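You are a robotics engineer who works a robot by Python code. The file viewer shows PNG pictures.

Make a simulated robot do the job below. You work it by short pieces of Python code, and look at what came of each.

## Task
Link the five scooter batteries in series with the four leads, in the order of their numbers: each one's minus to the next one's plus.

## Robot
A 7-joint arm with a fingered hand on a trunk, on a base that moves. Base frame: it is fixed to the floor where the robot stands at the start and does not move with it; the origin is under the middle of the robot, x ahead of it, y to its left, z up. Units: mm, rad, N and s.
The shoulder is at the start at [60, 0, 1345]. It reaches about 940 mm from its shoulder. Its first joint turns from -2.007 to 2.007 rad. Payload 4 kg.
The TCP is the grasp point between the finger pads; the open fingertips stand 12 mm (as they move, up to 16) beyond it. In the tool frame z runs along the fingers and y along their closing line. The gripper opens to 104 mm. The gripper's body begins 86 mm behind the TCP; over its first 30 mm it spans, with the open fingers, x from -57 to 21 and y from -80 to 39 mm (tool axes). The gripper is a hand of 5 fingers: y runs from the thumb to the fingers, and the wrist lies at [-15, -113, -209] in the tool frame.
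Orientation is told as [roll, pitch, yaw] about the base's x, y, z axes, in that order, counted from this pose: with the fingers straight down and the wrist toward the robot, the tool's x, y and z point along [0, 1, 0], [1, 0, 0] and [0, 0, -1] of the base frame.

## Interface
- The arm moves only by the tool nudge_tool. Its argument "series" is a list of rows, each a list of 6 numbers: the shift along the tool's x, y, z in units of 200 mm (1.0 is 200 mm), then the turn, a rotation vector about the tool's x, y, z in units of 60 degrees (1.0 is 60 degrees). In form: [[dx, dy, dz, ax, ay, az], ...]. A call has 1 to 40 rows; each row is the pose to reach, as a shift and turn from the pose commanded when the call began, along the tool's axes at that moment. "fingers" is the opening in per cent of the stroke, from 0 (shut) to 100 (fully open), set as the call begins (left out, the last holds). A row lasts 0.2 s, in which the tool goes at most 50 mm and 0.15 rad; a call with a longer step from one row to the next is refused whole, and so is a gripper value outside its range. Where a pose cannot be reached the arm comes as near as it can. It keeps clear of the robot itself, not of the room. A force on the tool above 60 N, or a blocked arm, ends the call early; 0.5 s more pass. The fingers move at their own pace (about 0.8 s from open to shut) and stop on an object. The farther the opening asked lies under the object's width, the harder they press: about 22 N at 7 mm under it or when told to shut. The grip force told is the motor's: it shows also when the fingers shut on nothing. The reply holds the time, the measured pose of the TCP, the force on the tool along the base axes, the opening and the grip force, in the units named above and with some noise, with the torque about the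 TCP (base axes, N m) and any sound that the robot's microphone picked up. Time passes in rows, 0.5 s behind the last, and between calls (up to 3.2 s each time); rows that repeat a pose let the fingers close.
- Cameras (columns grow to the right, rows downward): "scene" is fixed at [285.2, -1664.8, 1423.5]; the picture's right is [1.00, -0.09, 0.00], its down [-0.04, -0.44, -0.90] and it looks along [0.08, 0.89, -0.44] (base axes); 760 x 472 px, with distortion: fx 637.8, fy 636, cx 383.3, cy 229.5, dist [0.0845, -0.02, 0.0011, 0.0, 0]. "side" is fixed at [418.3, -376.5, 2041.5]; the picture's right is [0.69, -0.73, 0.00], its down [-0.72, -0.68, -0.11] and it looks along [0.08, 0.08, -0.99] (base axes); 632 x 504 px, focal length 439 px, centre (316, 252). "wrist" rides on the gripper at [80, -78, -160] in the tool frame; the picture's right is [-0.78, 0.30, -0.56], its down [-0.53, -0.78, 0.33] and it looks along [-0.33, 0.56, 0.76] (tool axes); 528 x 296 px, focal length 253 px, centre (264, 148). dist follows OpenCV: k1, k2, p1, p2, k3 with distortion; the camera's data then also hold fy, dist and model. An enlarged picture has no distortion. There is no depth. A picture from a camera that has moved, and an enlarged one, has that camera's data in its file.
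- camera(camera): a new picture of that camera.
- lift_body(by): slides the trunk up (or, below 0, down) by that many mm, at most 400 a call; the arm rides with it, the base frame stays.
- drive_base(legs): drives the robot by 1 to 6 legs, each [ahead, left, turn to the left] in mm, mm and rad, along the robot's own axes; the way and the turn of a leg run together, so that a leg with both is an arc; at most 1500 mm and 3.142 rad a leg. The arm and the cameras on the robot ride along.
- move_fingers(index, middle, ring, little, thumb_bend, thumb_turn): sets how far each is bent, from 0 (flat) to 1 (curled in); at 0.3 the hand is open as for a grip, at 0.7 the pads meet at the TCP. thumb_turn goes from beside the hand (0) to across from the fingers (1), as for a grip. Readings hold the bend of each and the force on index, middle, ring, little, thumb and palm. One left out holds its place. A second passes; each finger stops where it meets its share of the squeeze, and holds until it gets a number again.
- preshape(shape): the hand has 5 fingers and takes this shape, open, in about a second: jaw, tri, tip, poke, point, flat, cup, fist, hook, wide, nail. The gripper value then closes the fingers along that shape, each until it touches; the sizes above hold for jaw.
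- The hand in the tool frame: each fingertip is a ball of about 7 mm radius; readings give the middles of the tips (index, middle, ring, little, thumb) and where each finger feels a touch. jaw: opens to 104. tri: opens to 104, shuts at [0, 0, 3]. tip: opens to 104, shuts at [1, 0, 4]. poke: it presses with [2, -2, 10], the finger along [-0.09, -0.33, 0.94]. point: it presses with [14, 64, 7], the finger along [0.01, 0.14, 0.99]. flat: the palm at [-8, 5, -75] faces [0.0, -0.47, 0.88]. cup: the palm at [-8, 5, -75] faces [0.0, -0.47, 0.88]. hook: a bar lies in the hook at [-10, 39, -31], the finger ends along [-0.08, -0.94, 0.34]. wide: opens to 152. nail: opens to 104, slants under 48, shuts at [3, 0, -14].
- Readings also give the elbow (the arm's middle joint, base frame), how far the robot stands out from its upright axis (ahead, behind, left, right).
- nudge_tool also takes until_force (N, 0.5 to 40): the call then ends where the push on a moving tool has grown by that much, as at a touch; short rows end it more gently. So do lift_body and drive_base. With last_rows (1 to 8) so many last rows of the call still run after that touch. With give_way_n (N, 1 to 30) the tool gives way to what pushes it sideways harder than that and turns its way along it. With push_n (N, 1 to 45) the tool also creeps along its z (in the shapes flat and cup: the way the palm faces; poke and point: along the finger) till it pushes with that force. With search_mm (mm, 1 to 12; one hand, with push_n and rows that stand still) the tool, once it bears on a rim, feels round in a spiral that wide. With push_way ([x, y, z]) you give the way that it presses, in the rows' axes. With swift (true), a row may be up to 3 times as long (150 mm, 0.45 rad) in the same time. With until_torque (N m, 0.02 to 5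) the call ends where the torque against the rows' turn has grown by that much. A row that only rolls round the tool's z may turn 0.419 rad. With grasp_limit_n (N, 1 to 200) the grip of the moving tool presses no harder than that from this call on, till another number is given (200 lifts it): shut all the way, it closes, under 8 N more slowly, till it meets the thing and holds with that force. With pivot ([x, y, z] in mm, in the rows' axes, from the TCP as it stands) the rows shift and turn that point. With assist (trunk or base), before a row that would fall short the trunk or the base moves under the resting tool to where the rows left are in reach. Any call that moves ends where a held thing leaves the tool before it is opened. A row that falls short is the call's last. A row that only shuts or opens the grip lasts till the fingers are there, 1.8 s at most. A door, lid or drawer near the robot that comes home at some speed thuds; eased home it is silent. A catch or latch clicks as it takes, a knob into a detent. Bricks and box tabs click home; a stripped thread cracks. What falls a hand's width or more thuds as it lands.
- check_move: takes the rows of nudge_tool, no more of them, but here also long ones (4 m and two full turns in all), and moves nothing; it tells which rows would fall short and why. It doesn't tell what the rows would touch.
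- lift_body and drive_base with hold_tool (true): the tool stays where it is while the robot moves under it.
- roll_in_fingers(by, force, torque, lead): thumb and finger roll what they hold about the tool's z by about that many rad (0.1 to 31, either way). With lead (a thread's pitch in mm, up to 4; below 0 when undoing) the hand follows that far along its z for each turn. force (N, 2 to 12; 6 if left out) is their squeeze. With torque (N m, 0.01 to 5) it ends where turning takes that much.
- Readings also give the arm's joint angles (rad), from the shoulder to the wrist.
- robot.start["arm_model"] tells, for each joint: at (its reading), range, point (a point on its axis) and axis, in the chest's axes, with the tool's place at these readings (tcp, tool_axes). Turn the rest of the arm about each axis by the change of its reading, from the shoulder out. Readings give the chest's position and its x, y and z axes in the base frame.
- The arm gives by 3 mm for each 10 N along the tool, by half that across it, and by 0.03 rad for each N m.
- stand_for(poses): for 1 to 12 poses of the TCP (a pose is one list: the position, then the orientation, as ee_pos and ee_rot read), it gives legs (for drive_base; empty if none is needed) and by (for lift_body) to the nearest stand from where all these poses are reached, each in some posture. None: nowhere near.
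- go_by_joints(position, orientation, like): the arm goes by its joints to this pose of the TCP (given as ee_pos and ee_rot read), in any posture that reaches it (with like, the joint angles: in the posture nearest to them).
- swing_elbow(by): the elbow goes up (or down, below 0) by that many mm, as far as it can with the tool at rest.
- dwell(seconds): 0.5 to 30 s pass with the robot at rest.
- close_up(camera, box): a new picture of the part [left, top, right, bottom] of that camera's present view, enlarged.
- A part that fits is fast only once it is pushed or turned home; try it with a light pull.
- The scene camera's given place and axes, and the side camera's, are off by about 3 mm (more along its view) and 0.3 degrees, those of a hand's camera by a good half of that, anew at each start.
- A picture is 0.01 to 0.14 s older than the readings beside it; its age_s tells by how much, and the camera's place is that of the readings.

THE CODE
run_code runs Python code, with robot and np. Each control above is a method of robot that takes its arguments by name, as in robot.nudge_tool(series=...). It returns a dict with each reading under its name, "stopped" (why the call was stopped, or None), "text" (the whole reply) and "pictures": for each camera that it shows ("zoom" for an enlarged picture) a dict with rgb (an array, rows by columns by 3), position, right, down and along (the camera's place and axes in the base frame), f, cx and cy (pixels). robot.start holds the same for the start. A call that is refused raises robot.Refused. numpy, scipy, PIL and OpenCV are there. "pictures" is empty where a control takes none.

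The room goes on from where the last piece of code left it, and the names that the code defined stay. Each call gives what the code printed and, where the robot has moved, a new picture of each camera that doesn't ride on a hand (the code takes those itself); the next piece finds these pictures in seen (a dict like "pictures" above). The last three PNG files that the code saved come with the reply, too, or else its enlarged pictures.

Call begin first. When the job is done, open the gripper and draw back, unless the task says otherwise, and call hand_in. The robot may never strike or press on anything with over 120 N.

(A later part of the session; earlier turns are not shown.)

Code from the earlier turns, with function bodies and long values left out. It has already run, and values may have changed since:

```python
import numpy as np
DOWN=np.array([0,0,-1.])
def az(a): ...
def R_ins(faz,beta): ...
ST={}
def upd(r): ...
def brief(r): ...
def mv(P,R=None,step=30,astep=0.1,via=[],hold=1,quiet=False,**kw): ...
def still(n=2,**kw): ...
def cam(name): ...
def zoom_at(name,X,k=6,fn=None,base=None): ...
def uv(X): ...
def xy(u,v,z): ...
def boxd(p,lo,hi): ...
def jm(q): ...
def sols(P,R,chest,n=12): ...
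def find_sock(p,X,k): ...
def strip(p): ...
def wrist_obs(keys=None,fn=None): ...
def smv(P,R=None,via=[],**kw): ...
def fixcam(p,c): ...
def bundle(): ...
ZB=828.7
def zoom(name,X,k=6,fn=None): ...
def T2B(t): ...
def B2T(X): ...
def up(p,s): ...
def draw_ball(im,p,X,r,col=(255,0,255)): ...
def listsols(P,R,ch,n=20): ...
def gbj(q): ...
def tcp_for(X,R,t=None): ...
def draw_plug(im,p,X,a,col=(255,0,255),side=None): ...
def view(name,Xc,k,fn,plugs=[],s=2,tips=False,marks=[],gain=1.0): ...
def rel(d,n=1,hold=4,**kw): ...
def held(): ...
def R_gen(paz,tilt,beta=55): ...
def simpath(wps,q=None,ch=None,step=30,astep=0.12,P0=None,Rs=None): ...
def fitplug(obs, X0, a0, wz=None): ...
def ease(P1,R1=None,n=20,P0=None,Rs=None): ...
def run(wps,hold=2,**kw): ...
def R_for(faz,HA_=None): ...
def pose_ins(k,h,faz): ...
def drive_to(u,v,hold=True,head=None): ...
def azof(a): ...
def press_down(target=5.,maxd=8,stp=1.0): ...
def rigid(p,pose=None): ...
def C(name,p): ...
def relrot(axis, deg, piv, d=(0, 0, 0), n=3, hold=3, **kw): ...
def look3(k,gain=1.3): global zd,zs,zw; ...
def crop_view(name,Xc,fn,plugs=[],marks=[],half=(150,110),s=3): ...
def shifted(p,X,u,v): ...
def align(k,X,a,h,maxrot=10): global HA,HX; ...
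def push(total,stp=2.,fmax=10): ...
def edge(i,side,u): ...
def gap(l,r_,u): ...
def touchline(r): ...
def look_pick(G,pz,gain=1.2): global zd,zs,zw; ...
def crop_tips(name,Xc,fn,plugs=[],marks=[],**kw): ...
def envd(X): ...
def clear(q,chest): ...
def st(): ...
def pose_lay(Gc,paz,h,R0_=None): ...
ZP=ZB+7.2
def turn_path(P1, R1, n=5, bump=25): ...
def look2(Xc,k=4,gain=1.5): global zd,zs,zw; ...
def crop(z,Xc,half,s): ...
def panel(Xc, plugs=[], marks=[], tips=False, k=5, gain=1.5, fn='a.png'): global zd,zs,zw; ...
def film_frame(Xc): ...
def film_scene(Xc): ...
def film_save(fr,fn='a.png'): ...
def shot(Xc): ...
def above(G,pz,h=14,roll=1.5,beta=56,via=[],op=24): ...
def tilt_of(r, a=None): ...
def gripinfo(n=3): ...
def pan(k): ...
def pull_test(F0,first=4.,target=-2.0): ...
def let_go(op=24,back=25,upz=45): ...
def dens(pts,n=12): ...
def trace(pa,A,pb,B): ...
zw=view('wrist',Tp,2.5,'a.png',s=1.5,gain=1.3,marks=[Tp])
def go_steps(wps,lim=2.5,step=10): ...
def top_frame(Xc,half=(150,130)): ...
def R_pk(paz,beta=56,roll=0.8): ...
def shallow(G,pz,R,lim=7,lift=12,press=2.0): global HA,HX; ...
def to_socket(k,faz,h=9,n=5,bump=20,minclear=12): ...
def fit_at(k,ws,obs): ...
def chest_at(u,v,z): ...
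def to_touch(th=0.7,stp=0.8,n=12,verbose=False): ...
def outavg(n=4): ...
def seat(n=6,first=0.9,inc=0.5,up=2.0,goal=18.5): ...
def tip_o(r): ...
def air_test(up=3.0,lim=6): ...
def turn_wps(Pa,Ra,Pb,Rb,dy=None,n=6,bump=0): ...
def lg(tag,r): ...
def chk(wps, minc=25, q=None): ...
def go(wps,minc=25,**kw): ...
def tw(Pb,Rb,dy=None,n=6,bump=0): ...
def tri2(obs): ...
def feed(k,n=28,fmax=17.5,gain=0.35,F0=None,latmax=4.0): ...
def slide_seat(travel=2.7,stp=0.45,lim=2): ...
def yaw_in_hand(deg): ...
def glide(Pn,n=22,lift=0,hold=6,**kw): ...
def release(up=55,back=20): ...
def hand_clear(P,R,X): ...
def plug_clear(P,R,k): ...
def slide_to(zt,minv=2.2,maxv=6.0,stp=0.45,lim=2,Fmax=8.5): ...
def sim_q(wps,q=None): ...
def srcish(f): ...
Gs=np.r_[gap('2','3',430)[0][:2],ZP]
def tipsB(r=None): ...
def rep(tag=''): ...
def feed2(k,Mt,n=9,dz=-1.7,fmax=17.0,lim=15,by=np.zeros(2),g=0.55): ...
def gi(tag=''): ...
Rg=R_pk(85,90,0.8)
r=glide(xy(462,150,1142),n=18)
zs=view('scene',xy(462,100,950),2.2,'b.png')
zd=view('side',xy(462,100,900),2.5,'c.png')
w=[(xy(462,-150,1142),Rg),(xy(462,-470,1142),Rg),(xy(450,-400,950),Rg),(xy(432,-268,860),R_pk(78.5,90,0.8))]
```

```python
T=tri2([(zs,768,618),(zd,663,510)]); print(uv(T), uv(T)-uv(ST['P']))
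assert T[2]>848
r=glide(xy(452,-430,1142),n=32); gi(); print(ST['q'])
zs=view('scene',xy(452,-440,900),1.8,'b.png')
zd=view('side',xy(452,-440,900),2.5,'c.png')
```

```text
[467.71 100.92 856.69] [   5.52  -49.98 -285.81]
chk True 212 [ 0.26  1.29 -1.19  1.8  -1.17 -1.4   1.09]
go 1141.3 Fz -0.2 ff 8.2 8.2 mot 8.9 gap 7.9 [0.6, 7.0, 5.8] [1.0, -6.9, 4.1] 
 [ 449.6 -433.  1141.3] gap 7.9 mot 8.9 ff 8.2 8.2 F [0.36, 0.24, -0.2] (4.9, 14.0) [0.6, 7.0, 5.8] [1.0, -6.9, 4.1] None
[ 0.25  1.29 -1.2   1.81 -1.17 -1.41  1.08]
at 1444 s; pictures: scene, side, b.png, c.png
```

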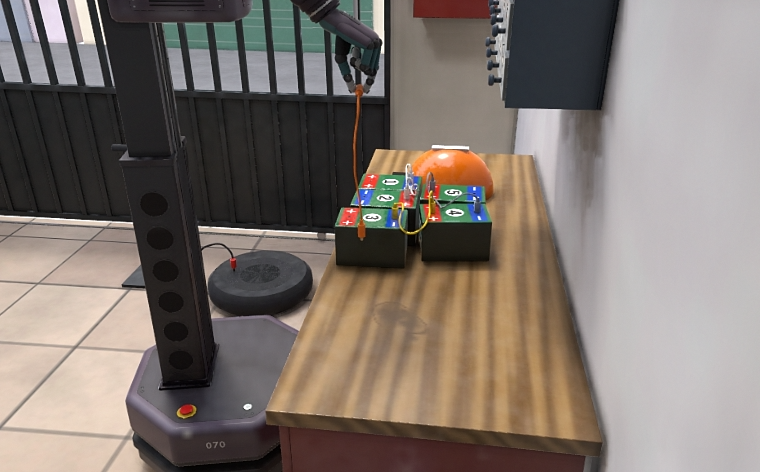

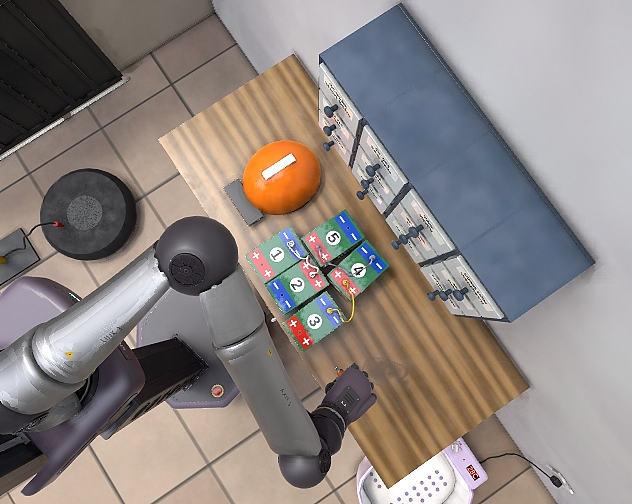

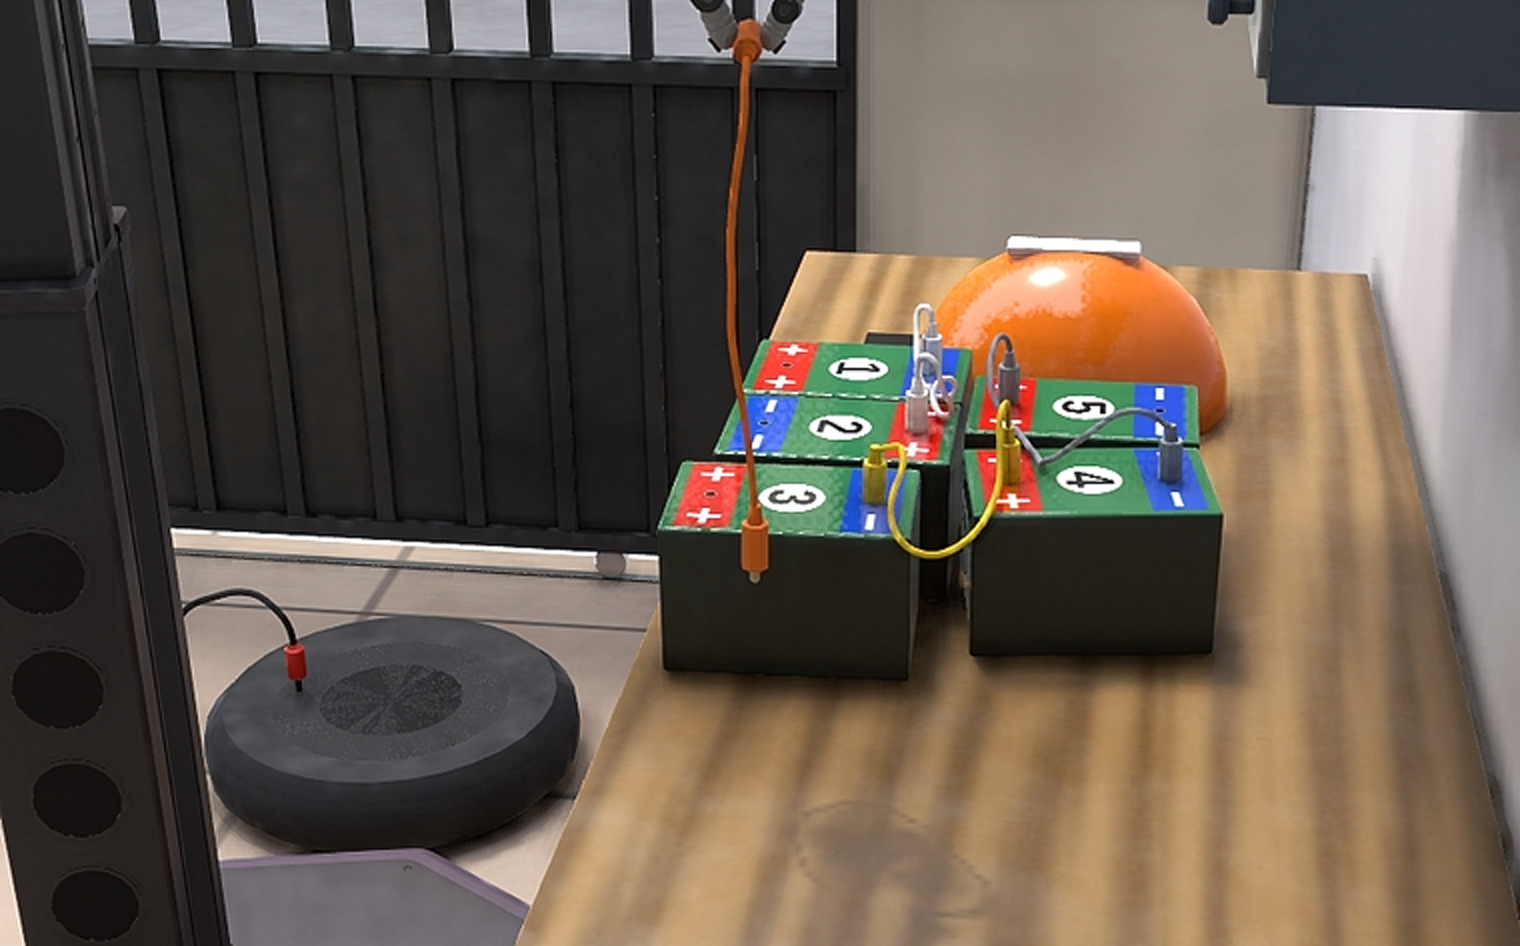

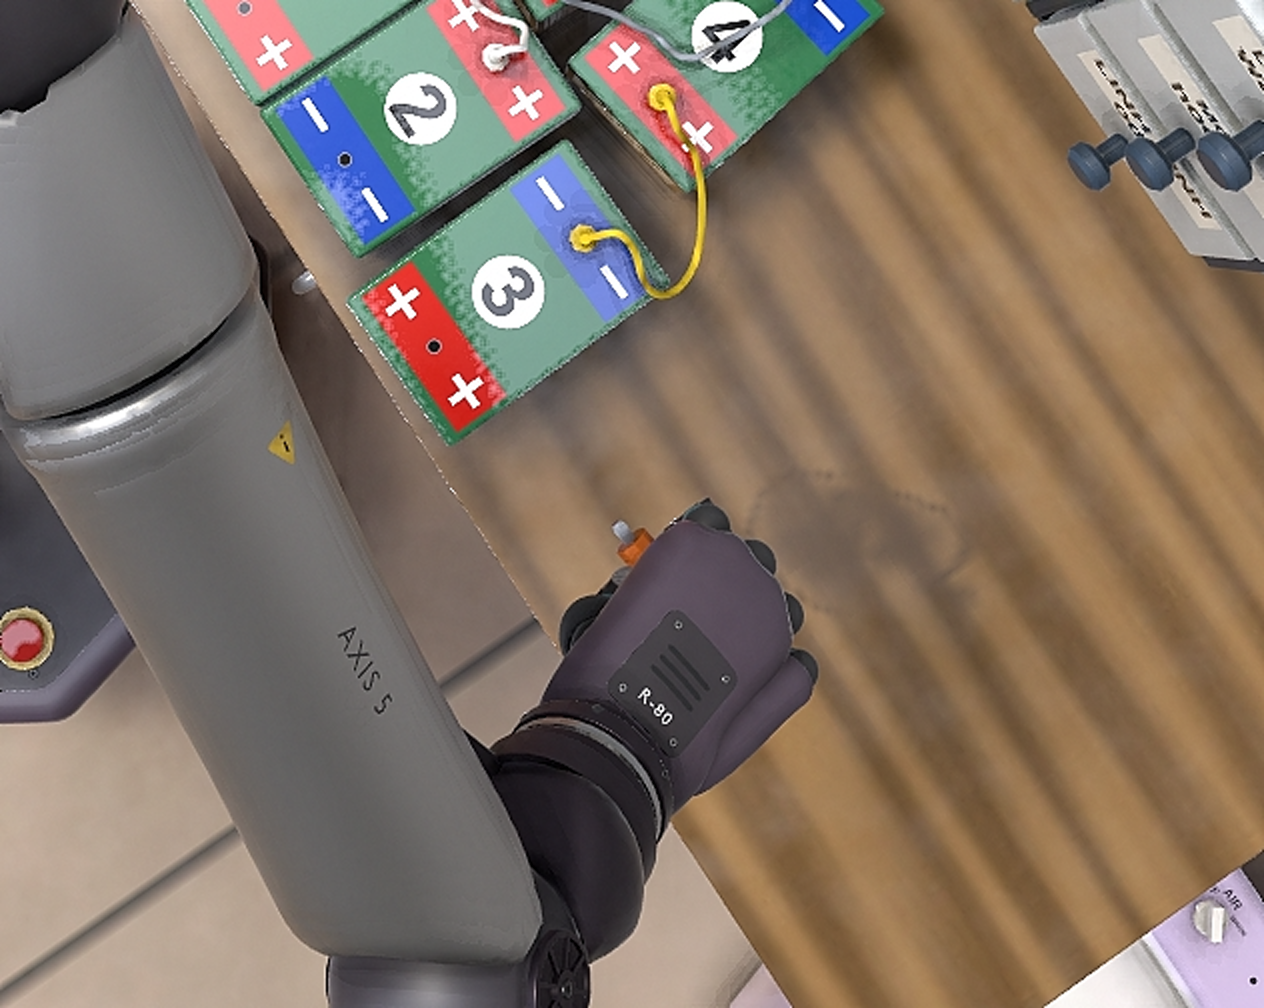

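```python
r=upd(robot.lift_body(by=-120)); gi()
Rg2=R_pk(78.5,90,0.8)
w=[(xy(450,-420,1005),Rg),(xy(445,-375,965),Rg),(xy(438,-315,910),Rg2),(xy(431,-266,858),Rg2)]
r=go(w,step=12); gi(); print(ST['q'])
r=drive_to(0,-450,hold=True); gi()
r=upd(robot.lift_body(by=float(1083-ST['chest'][2]),hold_tool=True)); gi(); print(ST['q'],ST['chest'])
zs=view('scene',xy(440,-380,800),2.5,'b.png')
zd=view('side',xy(440,-350,800),3,'c.png')
```

```text
[ 450.2 -431.3 1021.7] gap 9.0 mot 8.4 ff 8.5 8.4 F None (3.7, 15.6) [0.6, 8.1, 4.6] [-0.6, -7.4, 2.9] None
chk True 108 [-0.09  1.51 -0.78  2.04 -0.54 -1.15  0.9 ]
go 858.6 Fz -0.1 ff 7.4 7.7 mot 8.8 gap 8.9 [1.3, 6.2, 6.6] [0.3, -6.9, 3.3] 
 [ 429.6 -265.3  858.6] gap 8.9 mot 8.8 ff 7.4 7.7 F [0.08, -0.12, -0.1] (4.9, 13.5) [1.3, 6.2, 6.6] [0.3, -6.9, 3.3] None
[-0.1   1.52 -0.77  2.04 -0.52 -1.14  0.9 ]
pos [362.0, -350.2, 857.8] rot [-0.001, 0.013, -0.206] F [-0.5, -0.2, -0.2] gap 7.6 ff 8.8 stop None
   | touch: [[1.1, 7.3, 5.9], -, -, -, [0.8, -6.2, 5.3]]
[-98.0, -437.3, -0.0] [-0.82  1.29 -0.48  2.03  0.1  -0.53  0.88] [190.1, -193.5, 1379.2]
 [ 429.3 -263.2  857.8] gap 7.6 mot 8.8 ff 7.2 8.0 F None (5.6, 13.5) [1.1, 7.3, 5.9] [0.8, -6.2, 5.3] None
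 [ 429.5 -264.7  859. ] gap 10.7 mot 8.8 ff 7.7 8.4 F None (4.1, 15.1) [1.3, 8.5, 4.9] [1.2, -6.5, 3.4] None
[-0.93  0.62 -0.69  2.25 -0.09 -0.14  0.75] [ -95.4 -439.2 1086.1    0. ]
at 1463 s; pictures: scene, side, b.png, c.png
```

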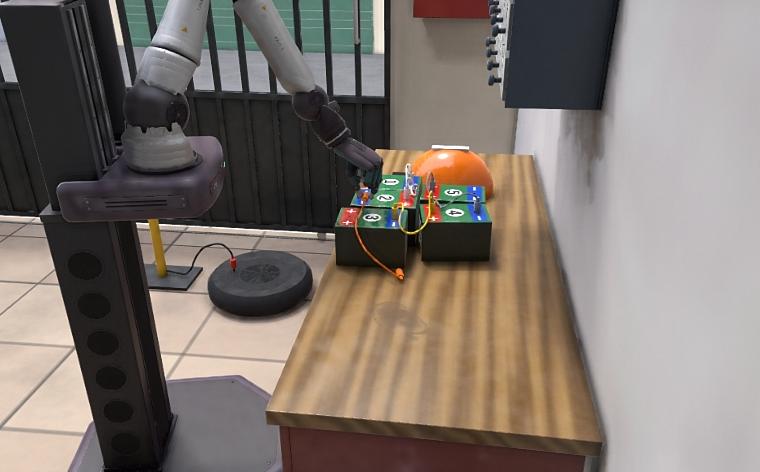

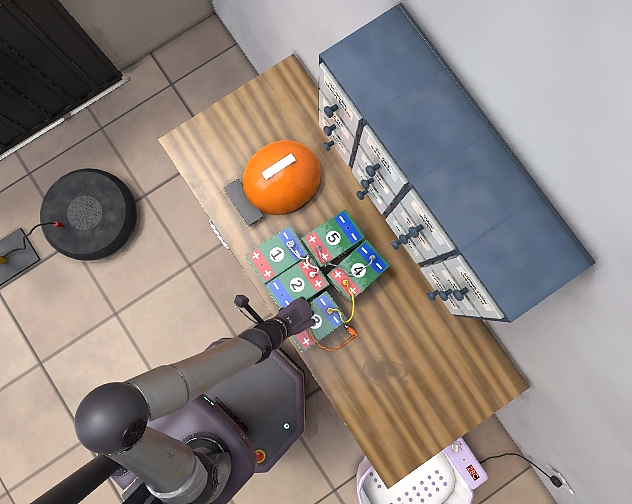

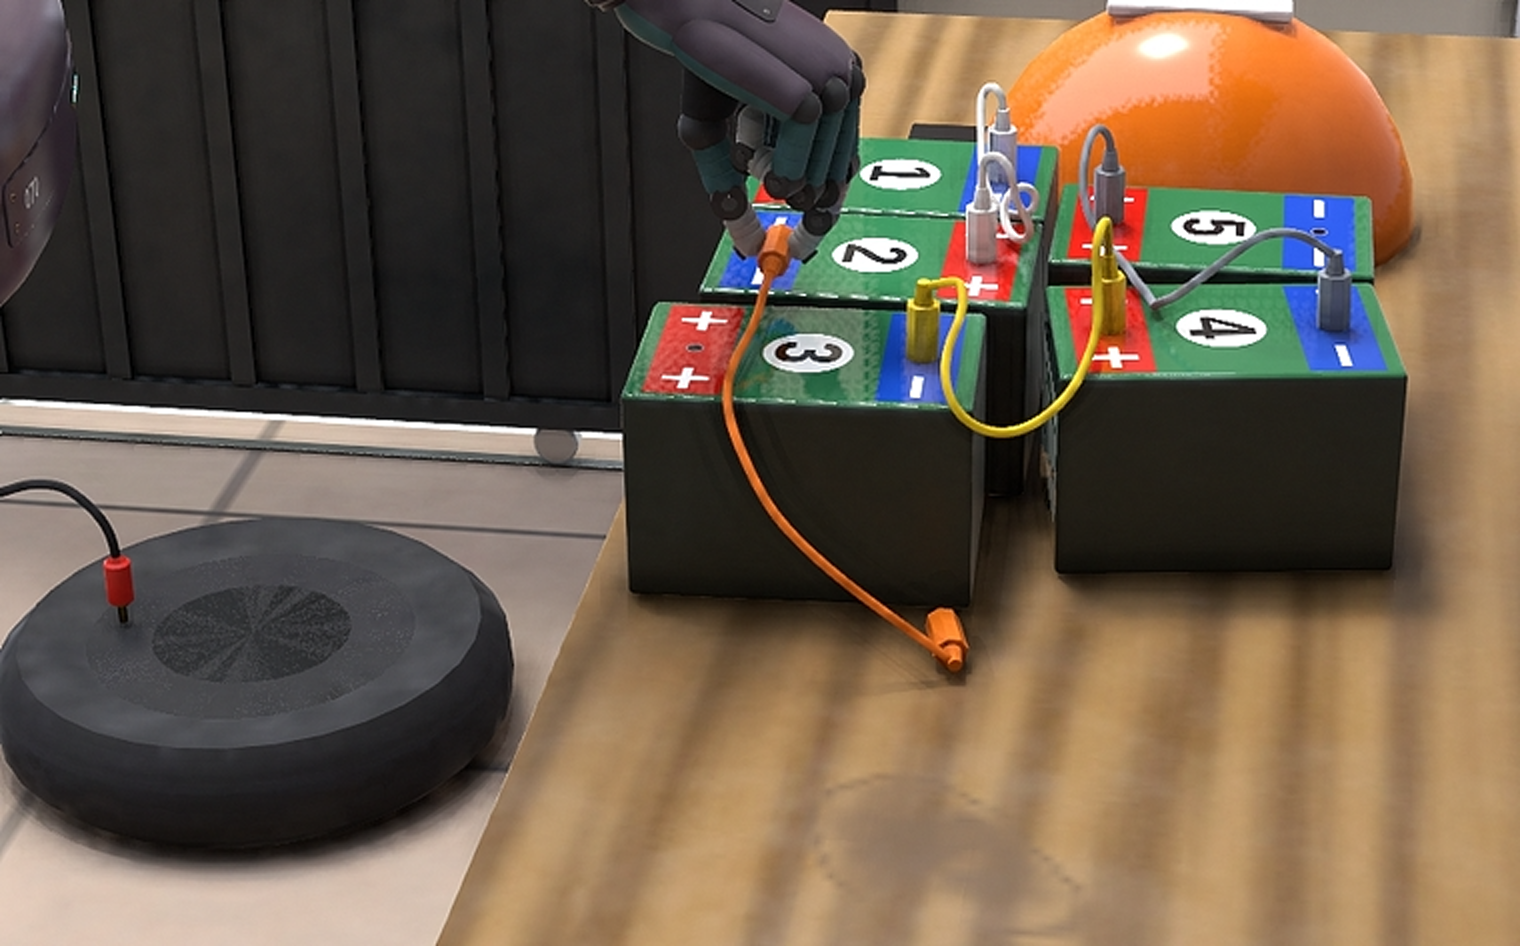

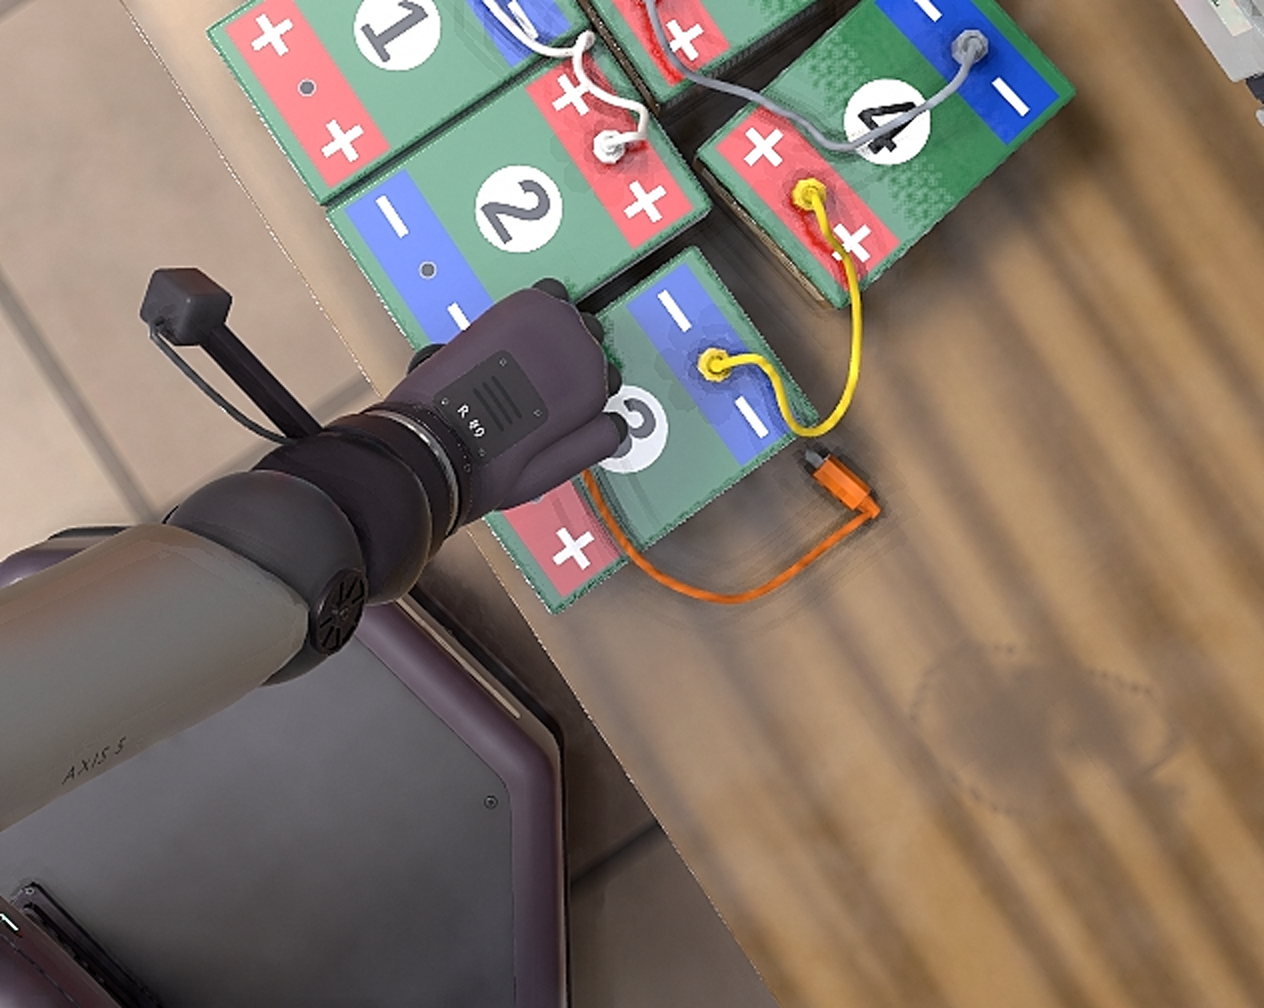

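```python
Pl,Rl=pose_lay(Gs,78.5,6,R0_=Rg2)
r=go([(Pl,Rl)]); gi()
X,a=held()
panel(X,[(X,a)],tips=True,marks=[np.r_[Gs[:2],ZB]])
```

```text
chk True 96 [-0.9   0.66 -0.66  2.25 -0.09 -0.18  0.76]
go 844.2 Fz -0.36 ff 7.8 8.5 mot 9.4 gap 10.7 [0.9, 7.3, 4.9] [0.6, -6.5, 3.1] 
 [ 431.7 -262.5  844.2] gap 10.7 mot 9.4 ff 7.8 8.5 F [0.24, 0.31, -0.36] (4.0, 13.9) [0.9, 7.3, 4.9] [0.6, -6.5, 3.1] None
at 1464 s; pictures: scene, side, a.png
```

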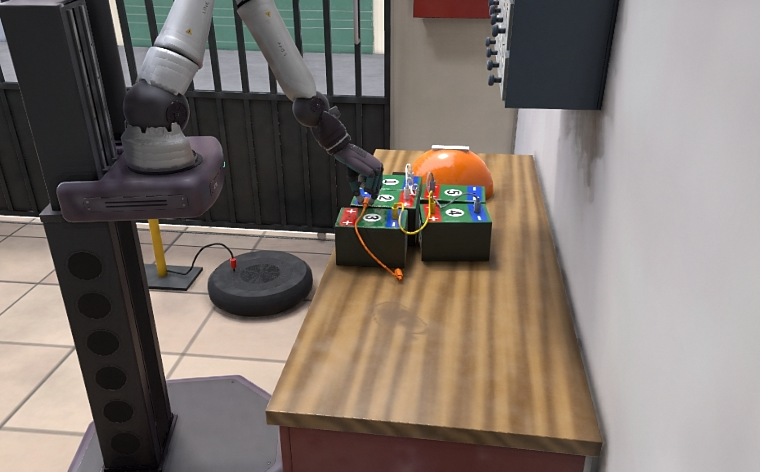

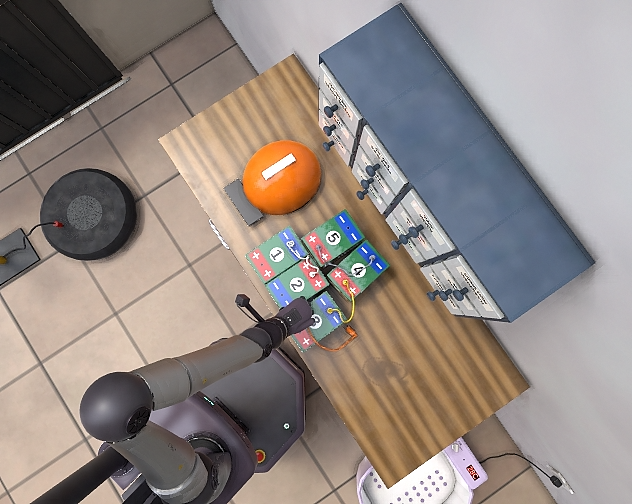

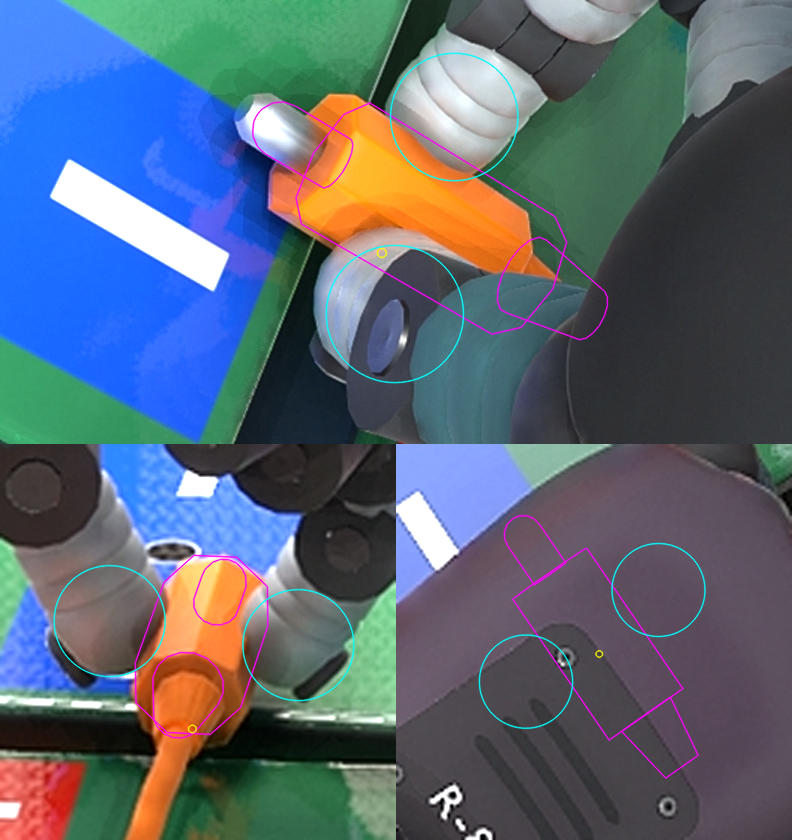

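```python
F0=np.array(still(4)['mean force'])
r=to_touch(1.0); gi('touch')
r=still(3,fingers=0,grasp_limit_n=2); gi('lim2')
for i in range(4):
    Fz=ST['r']['mean force'][2]-F0[2]
    dz=float(np.clip((Fz-1.2)*0.4,-0.6,0.6))
    r=relrot(np.cross(az(78.5),DOWN),-8.5,[0.7,0,4.2],d=[0,0,dz]); gi(i)
HA=ST['R'].T@az(78.5); HX=np.array([0.8,0,4.3]); print(HA)
X,a=held()
panel(X,[(X,a)],tips=True,marks=[np.r_[Gs[:2],ZB]])
```

```text
touch [ 430.6 -263.5  841.8] gap 11.1 mot 9.0 ff 9.1 9.5 F [0.66, 0.22, 2.89] (4.9, 14.9) [1.0, 8.3, 5.7] [1.2, -6.5, 4.1] None
lim2 [ 430.7 -263.1  842. ] gap 9.1 mot 2.2 ff 3.6 3.3 F [0.29, 0.55, 3.97] (5.7, 14.6) [1.3, 7.8, 6.2] [1.4, -6.8, 5.3] None
0 [ 431.5 -264.7  841.7] gap 6.6 mot 1.9 ff 2.9 3.0 F [0.34, 0.03, 2.85] (5.6, 14.1) [-0.3, 7.0, 6.4] [0.7, -7.0, 4.8] None
1 [ 430.6 -264.2  842.7] gap 6.1 mot 2.0 ff 2.8 2.8 F [0.25, 0.5, 2.04] (5.4, 15.3) [-0.2, 7.5, 6.3] [-0.4, -7.7, 4.5] None
2 [ 430.7 -264.7  842.3] gap 6.1 mot 2.4 ff 2.7 2.8 F [-0.18, -0.26, 1.61] (5.3, 13.8) [-0.7, 6.6, 5.7] [-0.9, -7.2, 4.9] None
3 [ 431.  -266.1  841.2] gap 6.0 mot 2.0 ff 2.7 2.7 F [-0.15, -0.18, 1.27] (5.3, 13.4) [0.2, 6.5, 4.8] [-0.9, -6.8, 5.8] None
[0.83 0.   0.56]
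at 1476 s; pictures: scene, side, a.png
```

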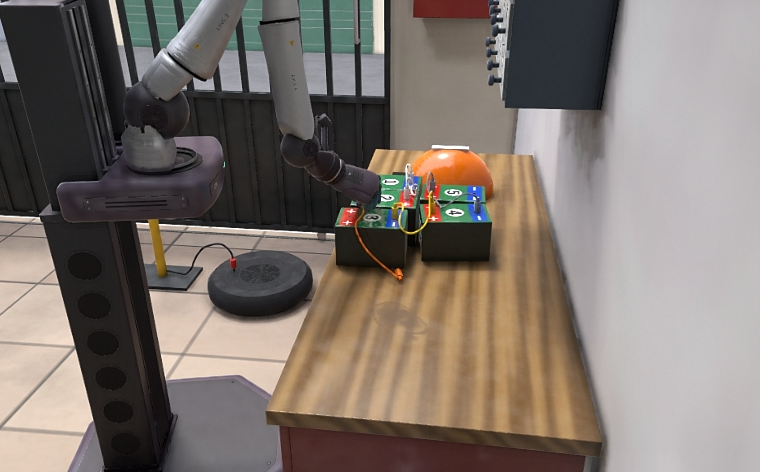

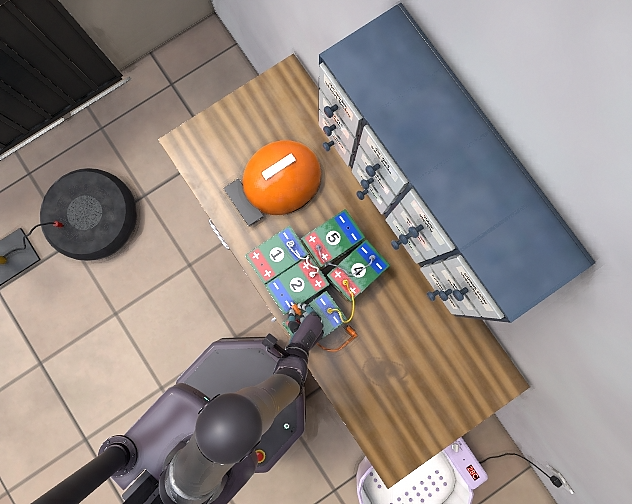

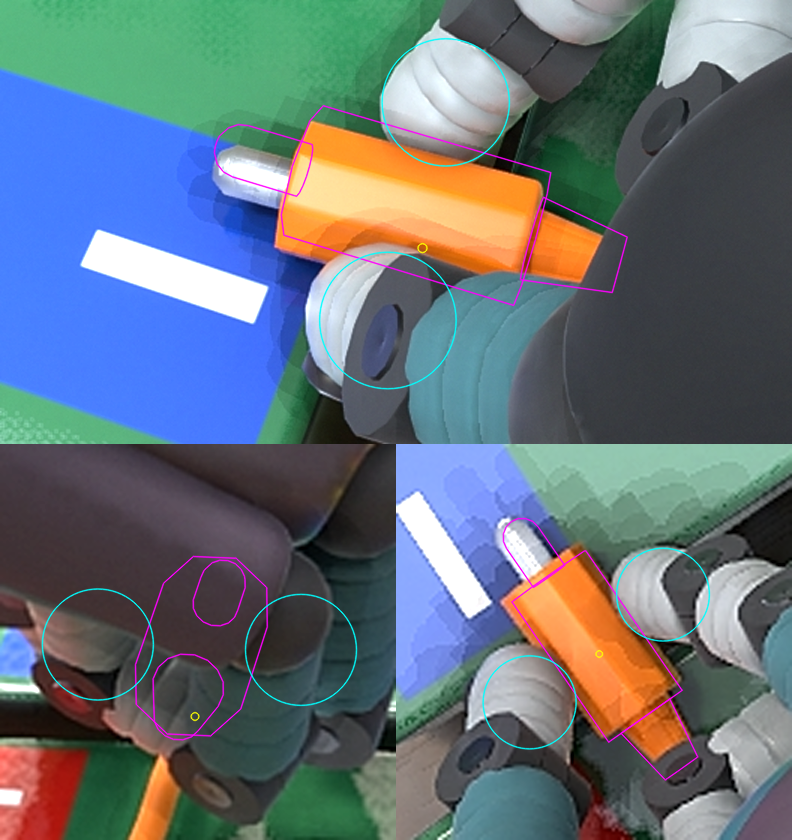

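```python
r=still(4,fingers=16); gi('open')
r=rel(-az(78.5)*2.6+[0,0,0.0],hold=3); gi('back')
for i in range(6):
    if ST['P'][2]<837.9: break
    r=rel([0,0,-0.9],hold=3); gi(i)
    if r['mean force'][2]-F0[2]>2.2: break
X,a=held()
panel(X,[(X,a)],tips=True,marks=[np.r_[Gs[:2],ZB]])
```

```text
Traceback (most recent call last):
  File "code265", line 1, in <module>
    r=still(4,fingers=16); gi('open')
                           ~~^^^^^^^^
  File "code255", line 3, in gi
    r=ST['r']; print(tag,np.round(uv(ST['P']),1),'gap',r['finger_gap'],'mot',r['finger_force'],'ff',r['finger forces'][0],r['finger forces'][4],'F',r.get('mean force'),tip_o(r),r['touch'][0] if 'touch' in r else '',r['touch'][4] if 'touch' in r else '',r['stopped'])
                                                                                                                                                                        ~~~~~^^^
  File "code133", line 2, in tip_o
    t=r['touch'];o=np.array([-HA[2],0,HA[0]])
      ~^^^^^^^^^
KeyError: 'touch'
at 1478 s; pictures: scene, side
```

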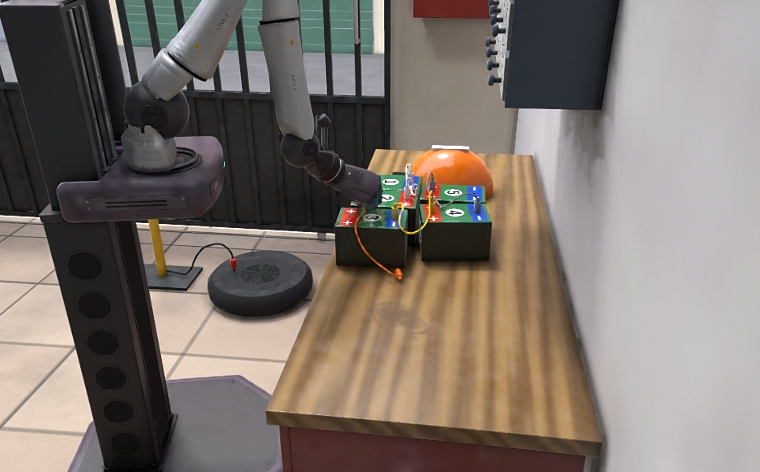

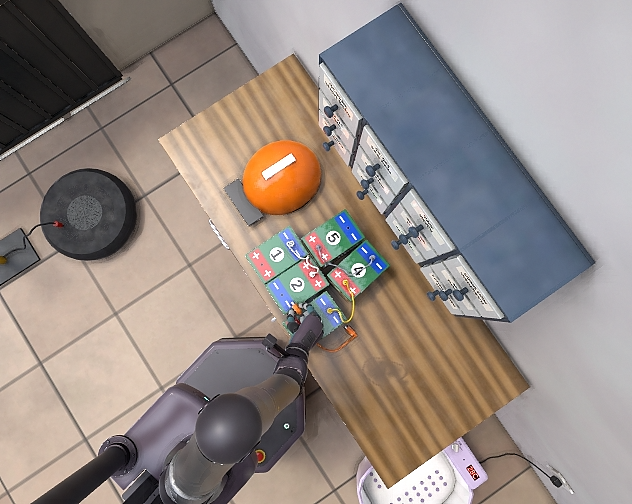

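```python
def gi(tag=''):
    r=ST['r']
    try: to=tip_o(r)
    except Exception: to=None
    print(tag,np.round(uv(ST['P']),1),'gap',r['finger_gap'],'mot',r['finger_force'],'ff',r['finger forces'][0],r['finger forces'][4],'F',r.get('mean force'),to,r['touch'][0] if 'touch' in r else '',r['touch'][4] if 'touch' in r else '',r['stopped'])
gi('open')
r=rel(-az(78.5)*2.6+[0,0,0.0],hold=3); gi('back')
for i in range(6):
    if ST['P'][2]<837.9: break
    r=rel([0,0,-0.9],hold=3); gi(i)
    if r['mean force'][2]-F0[2]>2.2: break
X,a=held()
panel(X,[(X,a)],tips=True,marks=[np.r_[Gs[:2],ZB]])
```

```text
open [ 430.8 -266.2  841.4] gap 18.6 mot 0.2 ff 0.1 0.1 F [0.03, -0.07, 0.27] None   None
back [ 430.7 -268.6  841. ] gap 18.0 mot 0.0 ff 0.0 0.0 F [-0.3, 0.09, 0.07] None   None
0 [ 430.5 -269.1  840.5] gap 18.0 mot 0.0 ff 0.1 0.0 F [0.68, 0.2, -0.15] None   None
1 [ 431.  -268.2  839.8] gap 18.0 mot 0.0 ff 0.0 0.0 F [0.2, 0.19, 0.27] None   None
2 [ 430.9 -269.   838.5] gap 18.0 mot 0.0 ff 0.1 0.0 F [-0.17, 0.28, -0.12] None   None
3 [ 429.4 -267.2  839.7] gap 18.0 mot 0.0 ff 0.1 0.0 F [0.37, 0.33, -0.2] None   None
4 [ 430.3 -268.2  836.8] gap 18.0 mot 0.1 ff 0.3 0.0 F [-0.14, -0.21, -0.05] None   None
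at 1483 s; pictures: scene, side, a.png
```

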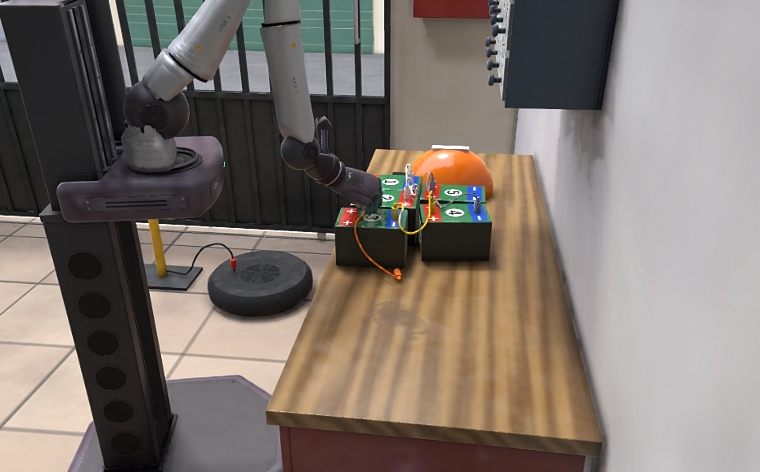

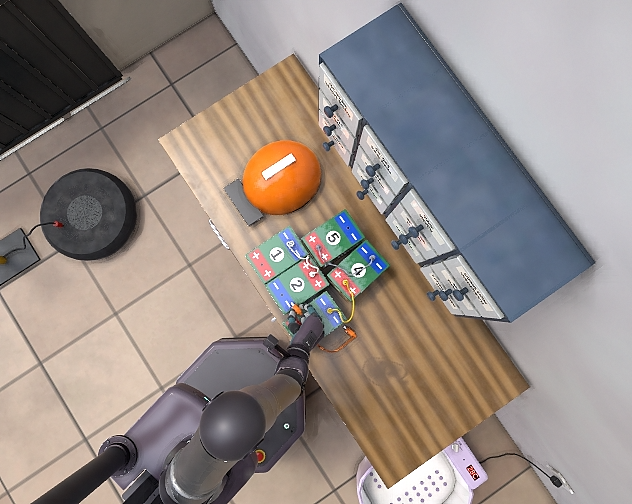

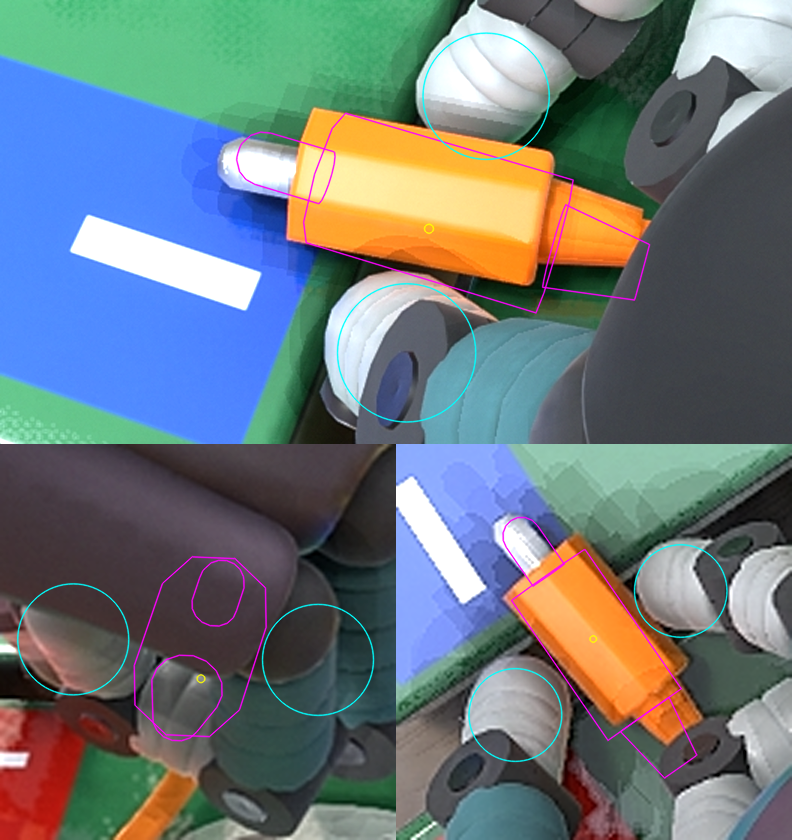

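```python
r=still(5,fingers=0,grasp_limit_n=3); gi('3')
r=still(5,fingers=0,grasp_limit_n=200); gi('200')
r=rel([0,0,5]); gi('up')
r=still(6); gi('hold')
X,a=held()
panel(X,[(X,a)],tips=True,marks=[np.r_[Gs[:2],ZB]])
```

```text
3 [ 430.4 -268.1  837. ] gap 11.9 mot 2.9 ff 3.5 2.9 F [0.37, -0.19, 0.53] (2.5, 16.2) [0.7, 8.0, 5.3] [1.8, -7.9, 2.5] None
200 [ 430.4 -268.1  836.8] gap 9.9 mot 22.2 ff 19.9 20.0 F [0.15, -0.03, 0.29] (1.9, 15.5) [1.1, 7.1, 3.7] [0.1, -8.2, 1.6] None
up [ 430.9 -268.5  843.6] gap 9.8 mot 22.0 ff 19.8 20.0 F [0.03, -0.25, -0.12] (1.8, 15.7) [1.5, 7.4, 3.4] [0.1, -8.2, 2.1] None
hold [ 431.  -268.5  843.5] gap 9.8 mot 21.9 ff 19.8 20.2 F [-0.12, -0.17, -0.08] (1.9, 15.8) [0.6, 7.6, 2.8] [0.0, -8.2, 2.1] None
at 1489 s; pictures: scene, side, a.png
```

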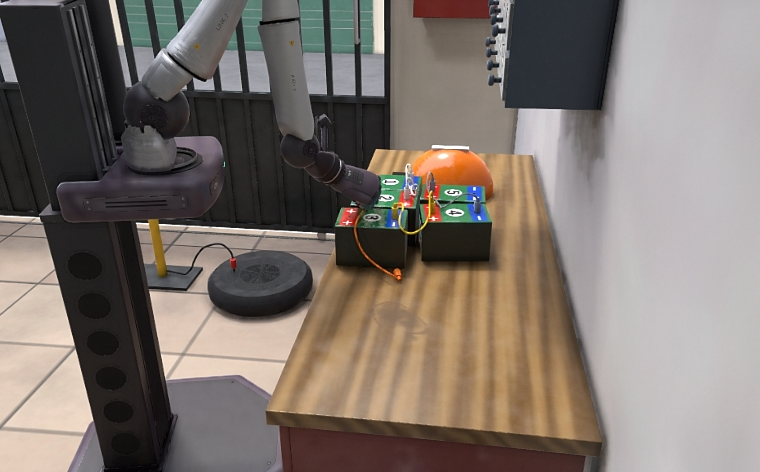

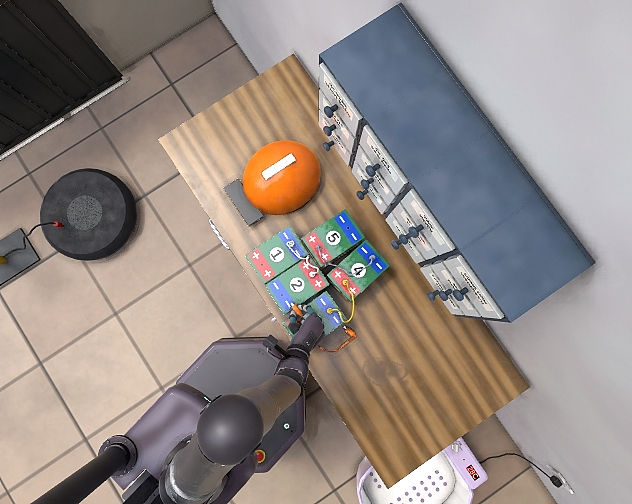

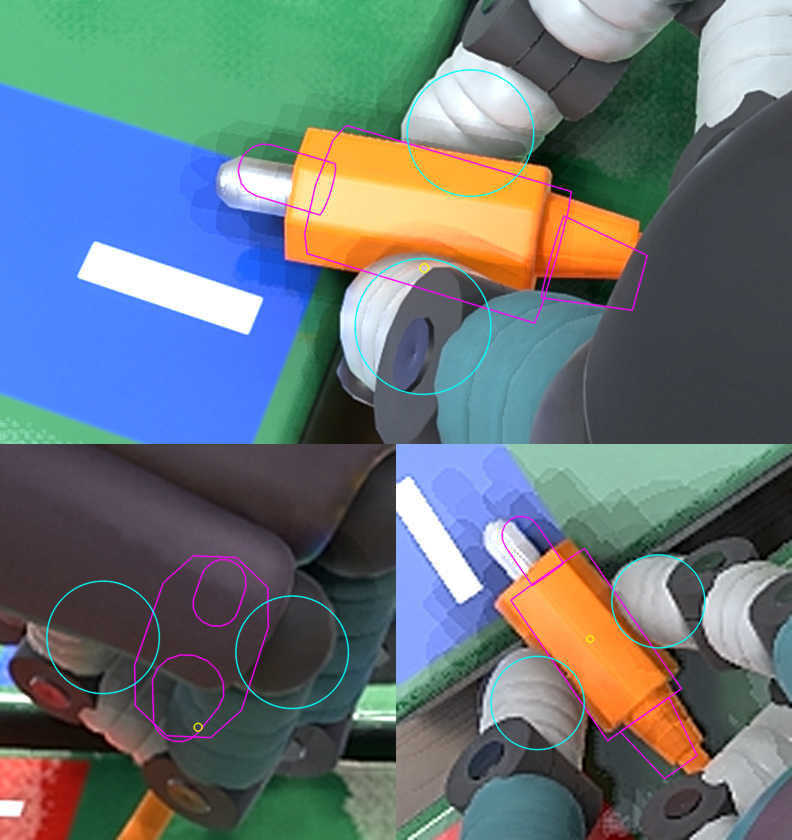

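```python
X0,a0=held()
X,a=fitplug([(zw,218,178,22.5),(zw,638,249,-22),(zd,491,524,22.5),(zd,700,760,-22)],X0,a0,wz=ZP+6.2)
HX=ST['R'].T@(X-ST['P']); HA=ST['R'].T@a; print(HX,HA,azof(a))
r=still(2,fingers=0,grasp_limit_n=13); gi()
srcish(hand_clear)
Rs=R_pk(78.5,56,0.8)
for u_ in (425,430,435,440,445,450,455,460):
    g=gap('2','3',u_)
    Ps=np.r_[g[0][:2],837.0]-az(78.5)*4
    print(u_,np.round(g[1],1) if np.ndim(g[1])==0 else '',[ (k,round(plug_clear(Ps,Rs,k),1)) for k in ('3+','3-','2-','2+')])
for k in ('3+','2-'):
  for faz in (-60,-40,-20,0,20):
    P,R=pose_ins(k,0,faz); Ph,Rh=pose_ins(k,40,faz)
    print(k,faz,[(j,round(plug_clear(P,R,j))) for j in ('3+','2-','3-','2+') if j!=k],sim_q(tw(Ph,Rh,n=8,bump=30)+[(P,R)]))
```

```text
res [ 1.1 -0.   0.1  0.   0.3  0.8 -1.3 -1.4]
[2.28 0.   3.11] [ 0.82 -0.13  0.55] 85.74271948458693
 [ 431.  -268.5  843.5] gap 10.9 mot 13.2 ff 13.1 13.5 F [-0.18, 0.02, -0.29] (1.3, 15.3) [1.2, 6.8, 3.6] [2.2, -8.4, 1.9] None
----- hand_clear ('P', 'R', 'X', 't', 'm', 'a', 'b', 'r_', 's')
LFAST:R LATTR:T LFAST_:X, P BOP:- BOP:@ SFAST:t LCONST:1000000000.0 SFAST:m LGLOBA:HAND GET_IT: FOR_IT:to L2 UNPACK: SFAST_:a, b SFAST:r_ LGLOBA:np LATTR:array + NULL|self LFAST:a LGLOBA:float CALL: SFAST:a LGLOBA:np LATTR:array + NULL|self LFAST:b LGLOBA:float CALL: SFAST:b LGLOBA:np LATTR:clip + NULL|self LFAST_:t, a BOP:- LFAST_:b, a BOP:- BOP:@ LFAST_:b, a BOP:- LFAST_:b, a BOP:- BOP:@ BOP:/ LCONST:0 LCONST:1 CALL: SFAST:s LGLOBA:min + NULL LFAST:m LGLOBA:np LATTR:linalg LATTR:norm + NULL|self LFAST_:t, a BOP:- LFAST_:s, b LFAST:a BOP:- BOP:* BOP:- CALL: LFAST:r_ BOP:- CALL: SFAST:m JUMP_B:to L1 END_FO: POP_TO: LFAST:m RETURN:
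425 12.6 [('3+', np.float64(21.1)), ('3-', np.float64(32.1)), ('2-', np.float64(41.5)), ('2+', np.float64(72.7))]
430 12.4 [('3+', np.float64(19.0)), ('3-', np.float64(28.9)), ('2-', np.float64(41.0)), ('2+', np.float64(69.3))]
435 12.3 [('3+', np.float64(17.3)), ('3-', np.float64(25.7)), ('2-', np.float64(40.9)), ('2+', np.float64(66.0))]
440 12.1 [('3+', np.float64(15.6)), ('3-', np.float64(22.7)), ('2-', np.float64(41.2)), ('2+', np.float64(62.8))]
445 11.9 [('3+', np.float64(14.5)), ('3-', np.float64(20.2)), ('2-', np.float64(42.0)), ('2+', np.float64(59.8))]
450 11.7 [('3+', np.float64(14.0)), ('3-', np.float64(18.2)), ('2-', np.float64(43.1)), ('2+', np.float64(57.1))]
455 11.6 [('3+', np.float64(14.2)), ('3-', np.float64(16.7)), ('2-', np.float64(44.7)), ('2+', np.float64(54.6))]
460 11.4 [('3+', np.float64(15.0)), ('3-', np.float64(16.0)), ('2-', np.float64(46.6)), ('2+', np.float64(52.3))]
3+ -60 [('2-', 47), ('3-', 74), ('2+', 108)] (True, 80, np.float64(0.23), array([-1.75,  1.5 , -0.98,  2.47,  0.41, -0.48,  0.31]))
3+ -40 [('2-', 53), ('3-', 77), ('2+', 122)] (False, 80, np.float64(0.31), array([-1.22,  1.26, -0.73,  2.58,  0.34, -1.3 , -0.15]))
3+ -20 [('2-', 66), ('3-', 81), ('2+', 132)] (False, 75, np.float64(0.36), array([-0.28,  0.99, -0.38,  2.57, -0.45, -1.66, -0.94]))
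3+ 0 [('2-', 76), ('3-', 80), ('2+', 137)] (True, 74, np.float64(0.42), array([-0.09,  0.97, -0.51,  2.43, -1.04, -1.64, -1.03]))
3+ 20 [('2-', 86), ('3-', 75), ('2+', 141)] (True, 71, np.float64(0.49), array([ 0.16,  0.9 , -0.38,  2.23, -1.53, -1.49, -1.02]))
2- -60 [('3+', 84), ('3-', 118), ('2+', 74)] (True, 77, np.float64(0.07), array([-1.87,  1.54, -1.14,  2.19,  0.11, -0.08,  0.58]))
2- -40 [('3+', 72), ('3-', 114), ('2+', 77)] (True, 79, np.float64(0.23), array([-1.73,  1.44, -1.01,  2.36,  0.3 , -0.69,  0.18]))
2- -20 [('3+', 59), ('3-', 109), ('2+', 81)] (True, 74, np.float64(0.29), array([-1.21,  1.15, -0.77,  2.44,  0.05, -1.34, -0.32]))
2- 0 [('3+', 34), ('3-', 99), ('2+', 80)] (True, 65, np.float64(0.34), array([-0.63,  0.98, -0.56,  2.38, -0.58, -1.55, -0.76]))
2- 20 [('3+', 15), ('3-', 86), ('2+', 75)] (True, 58, np.float64(0.41), array([-0.22,  0.89, -0.37,  2.22, -1.17, -1.43, -0.91]))
at 1490 s; pictures: scene, side
```

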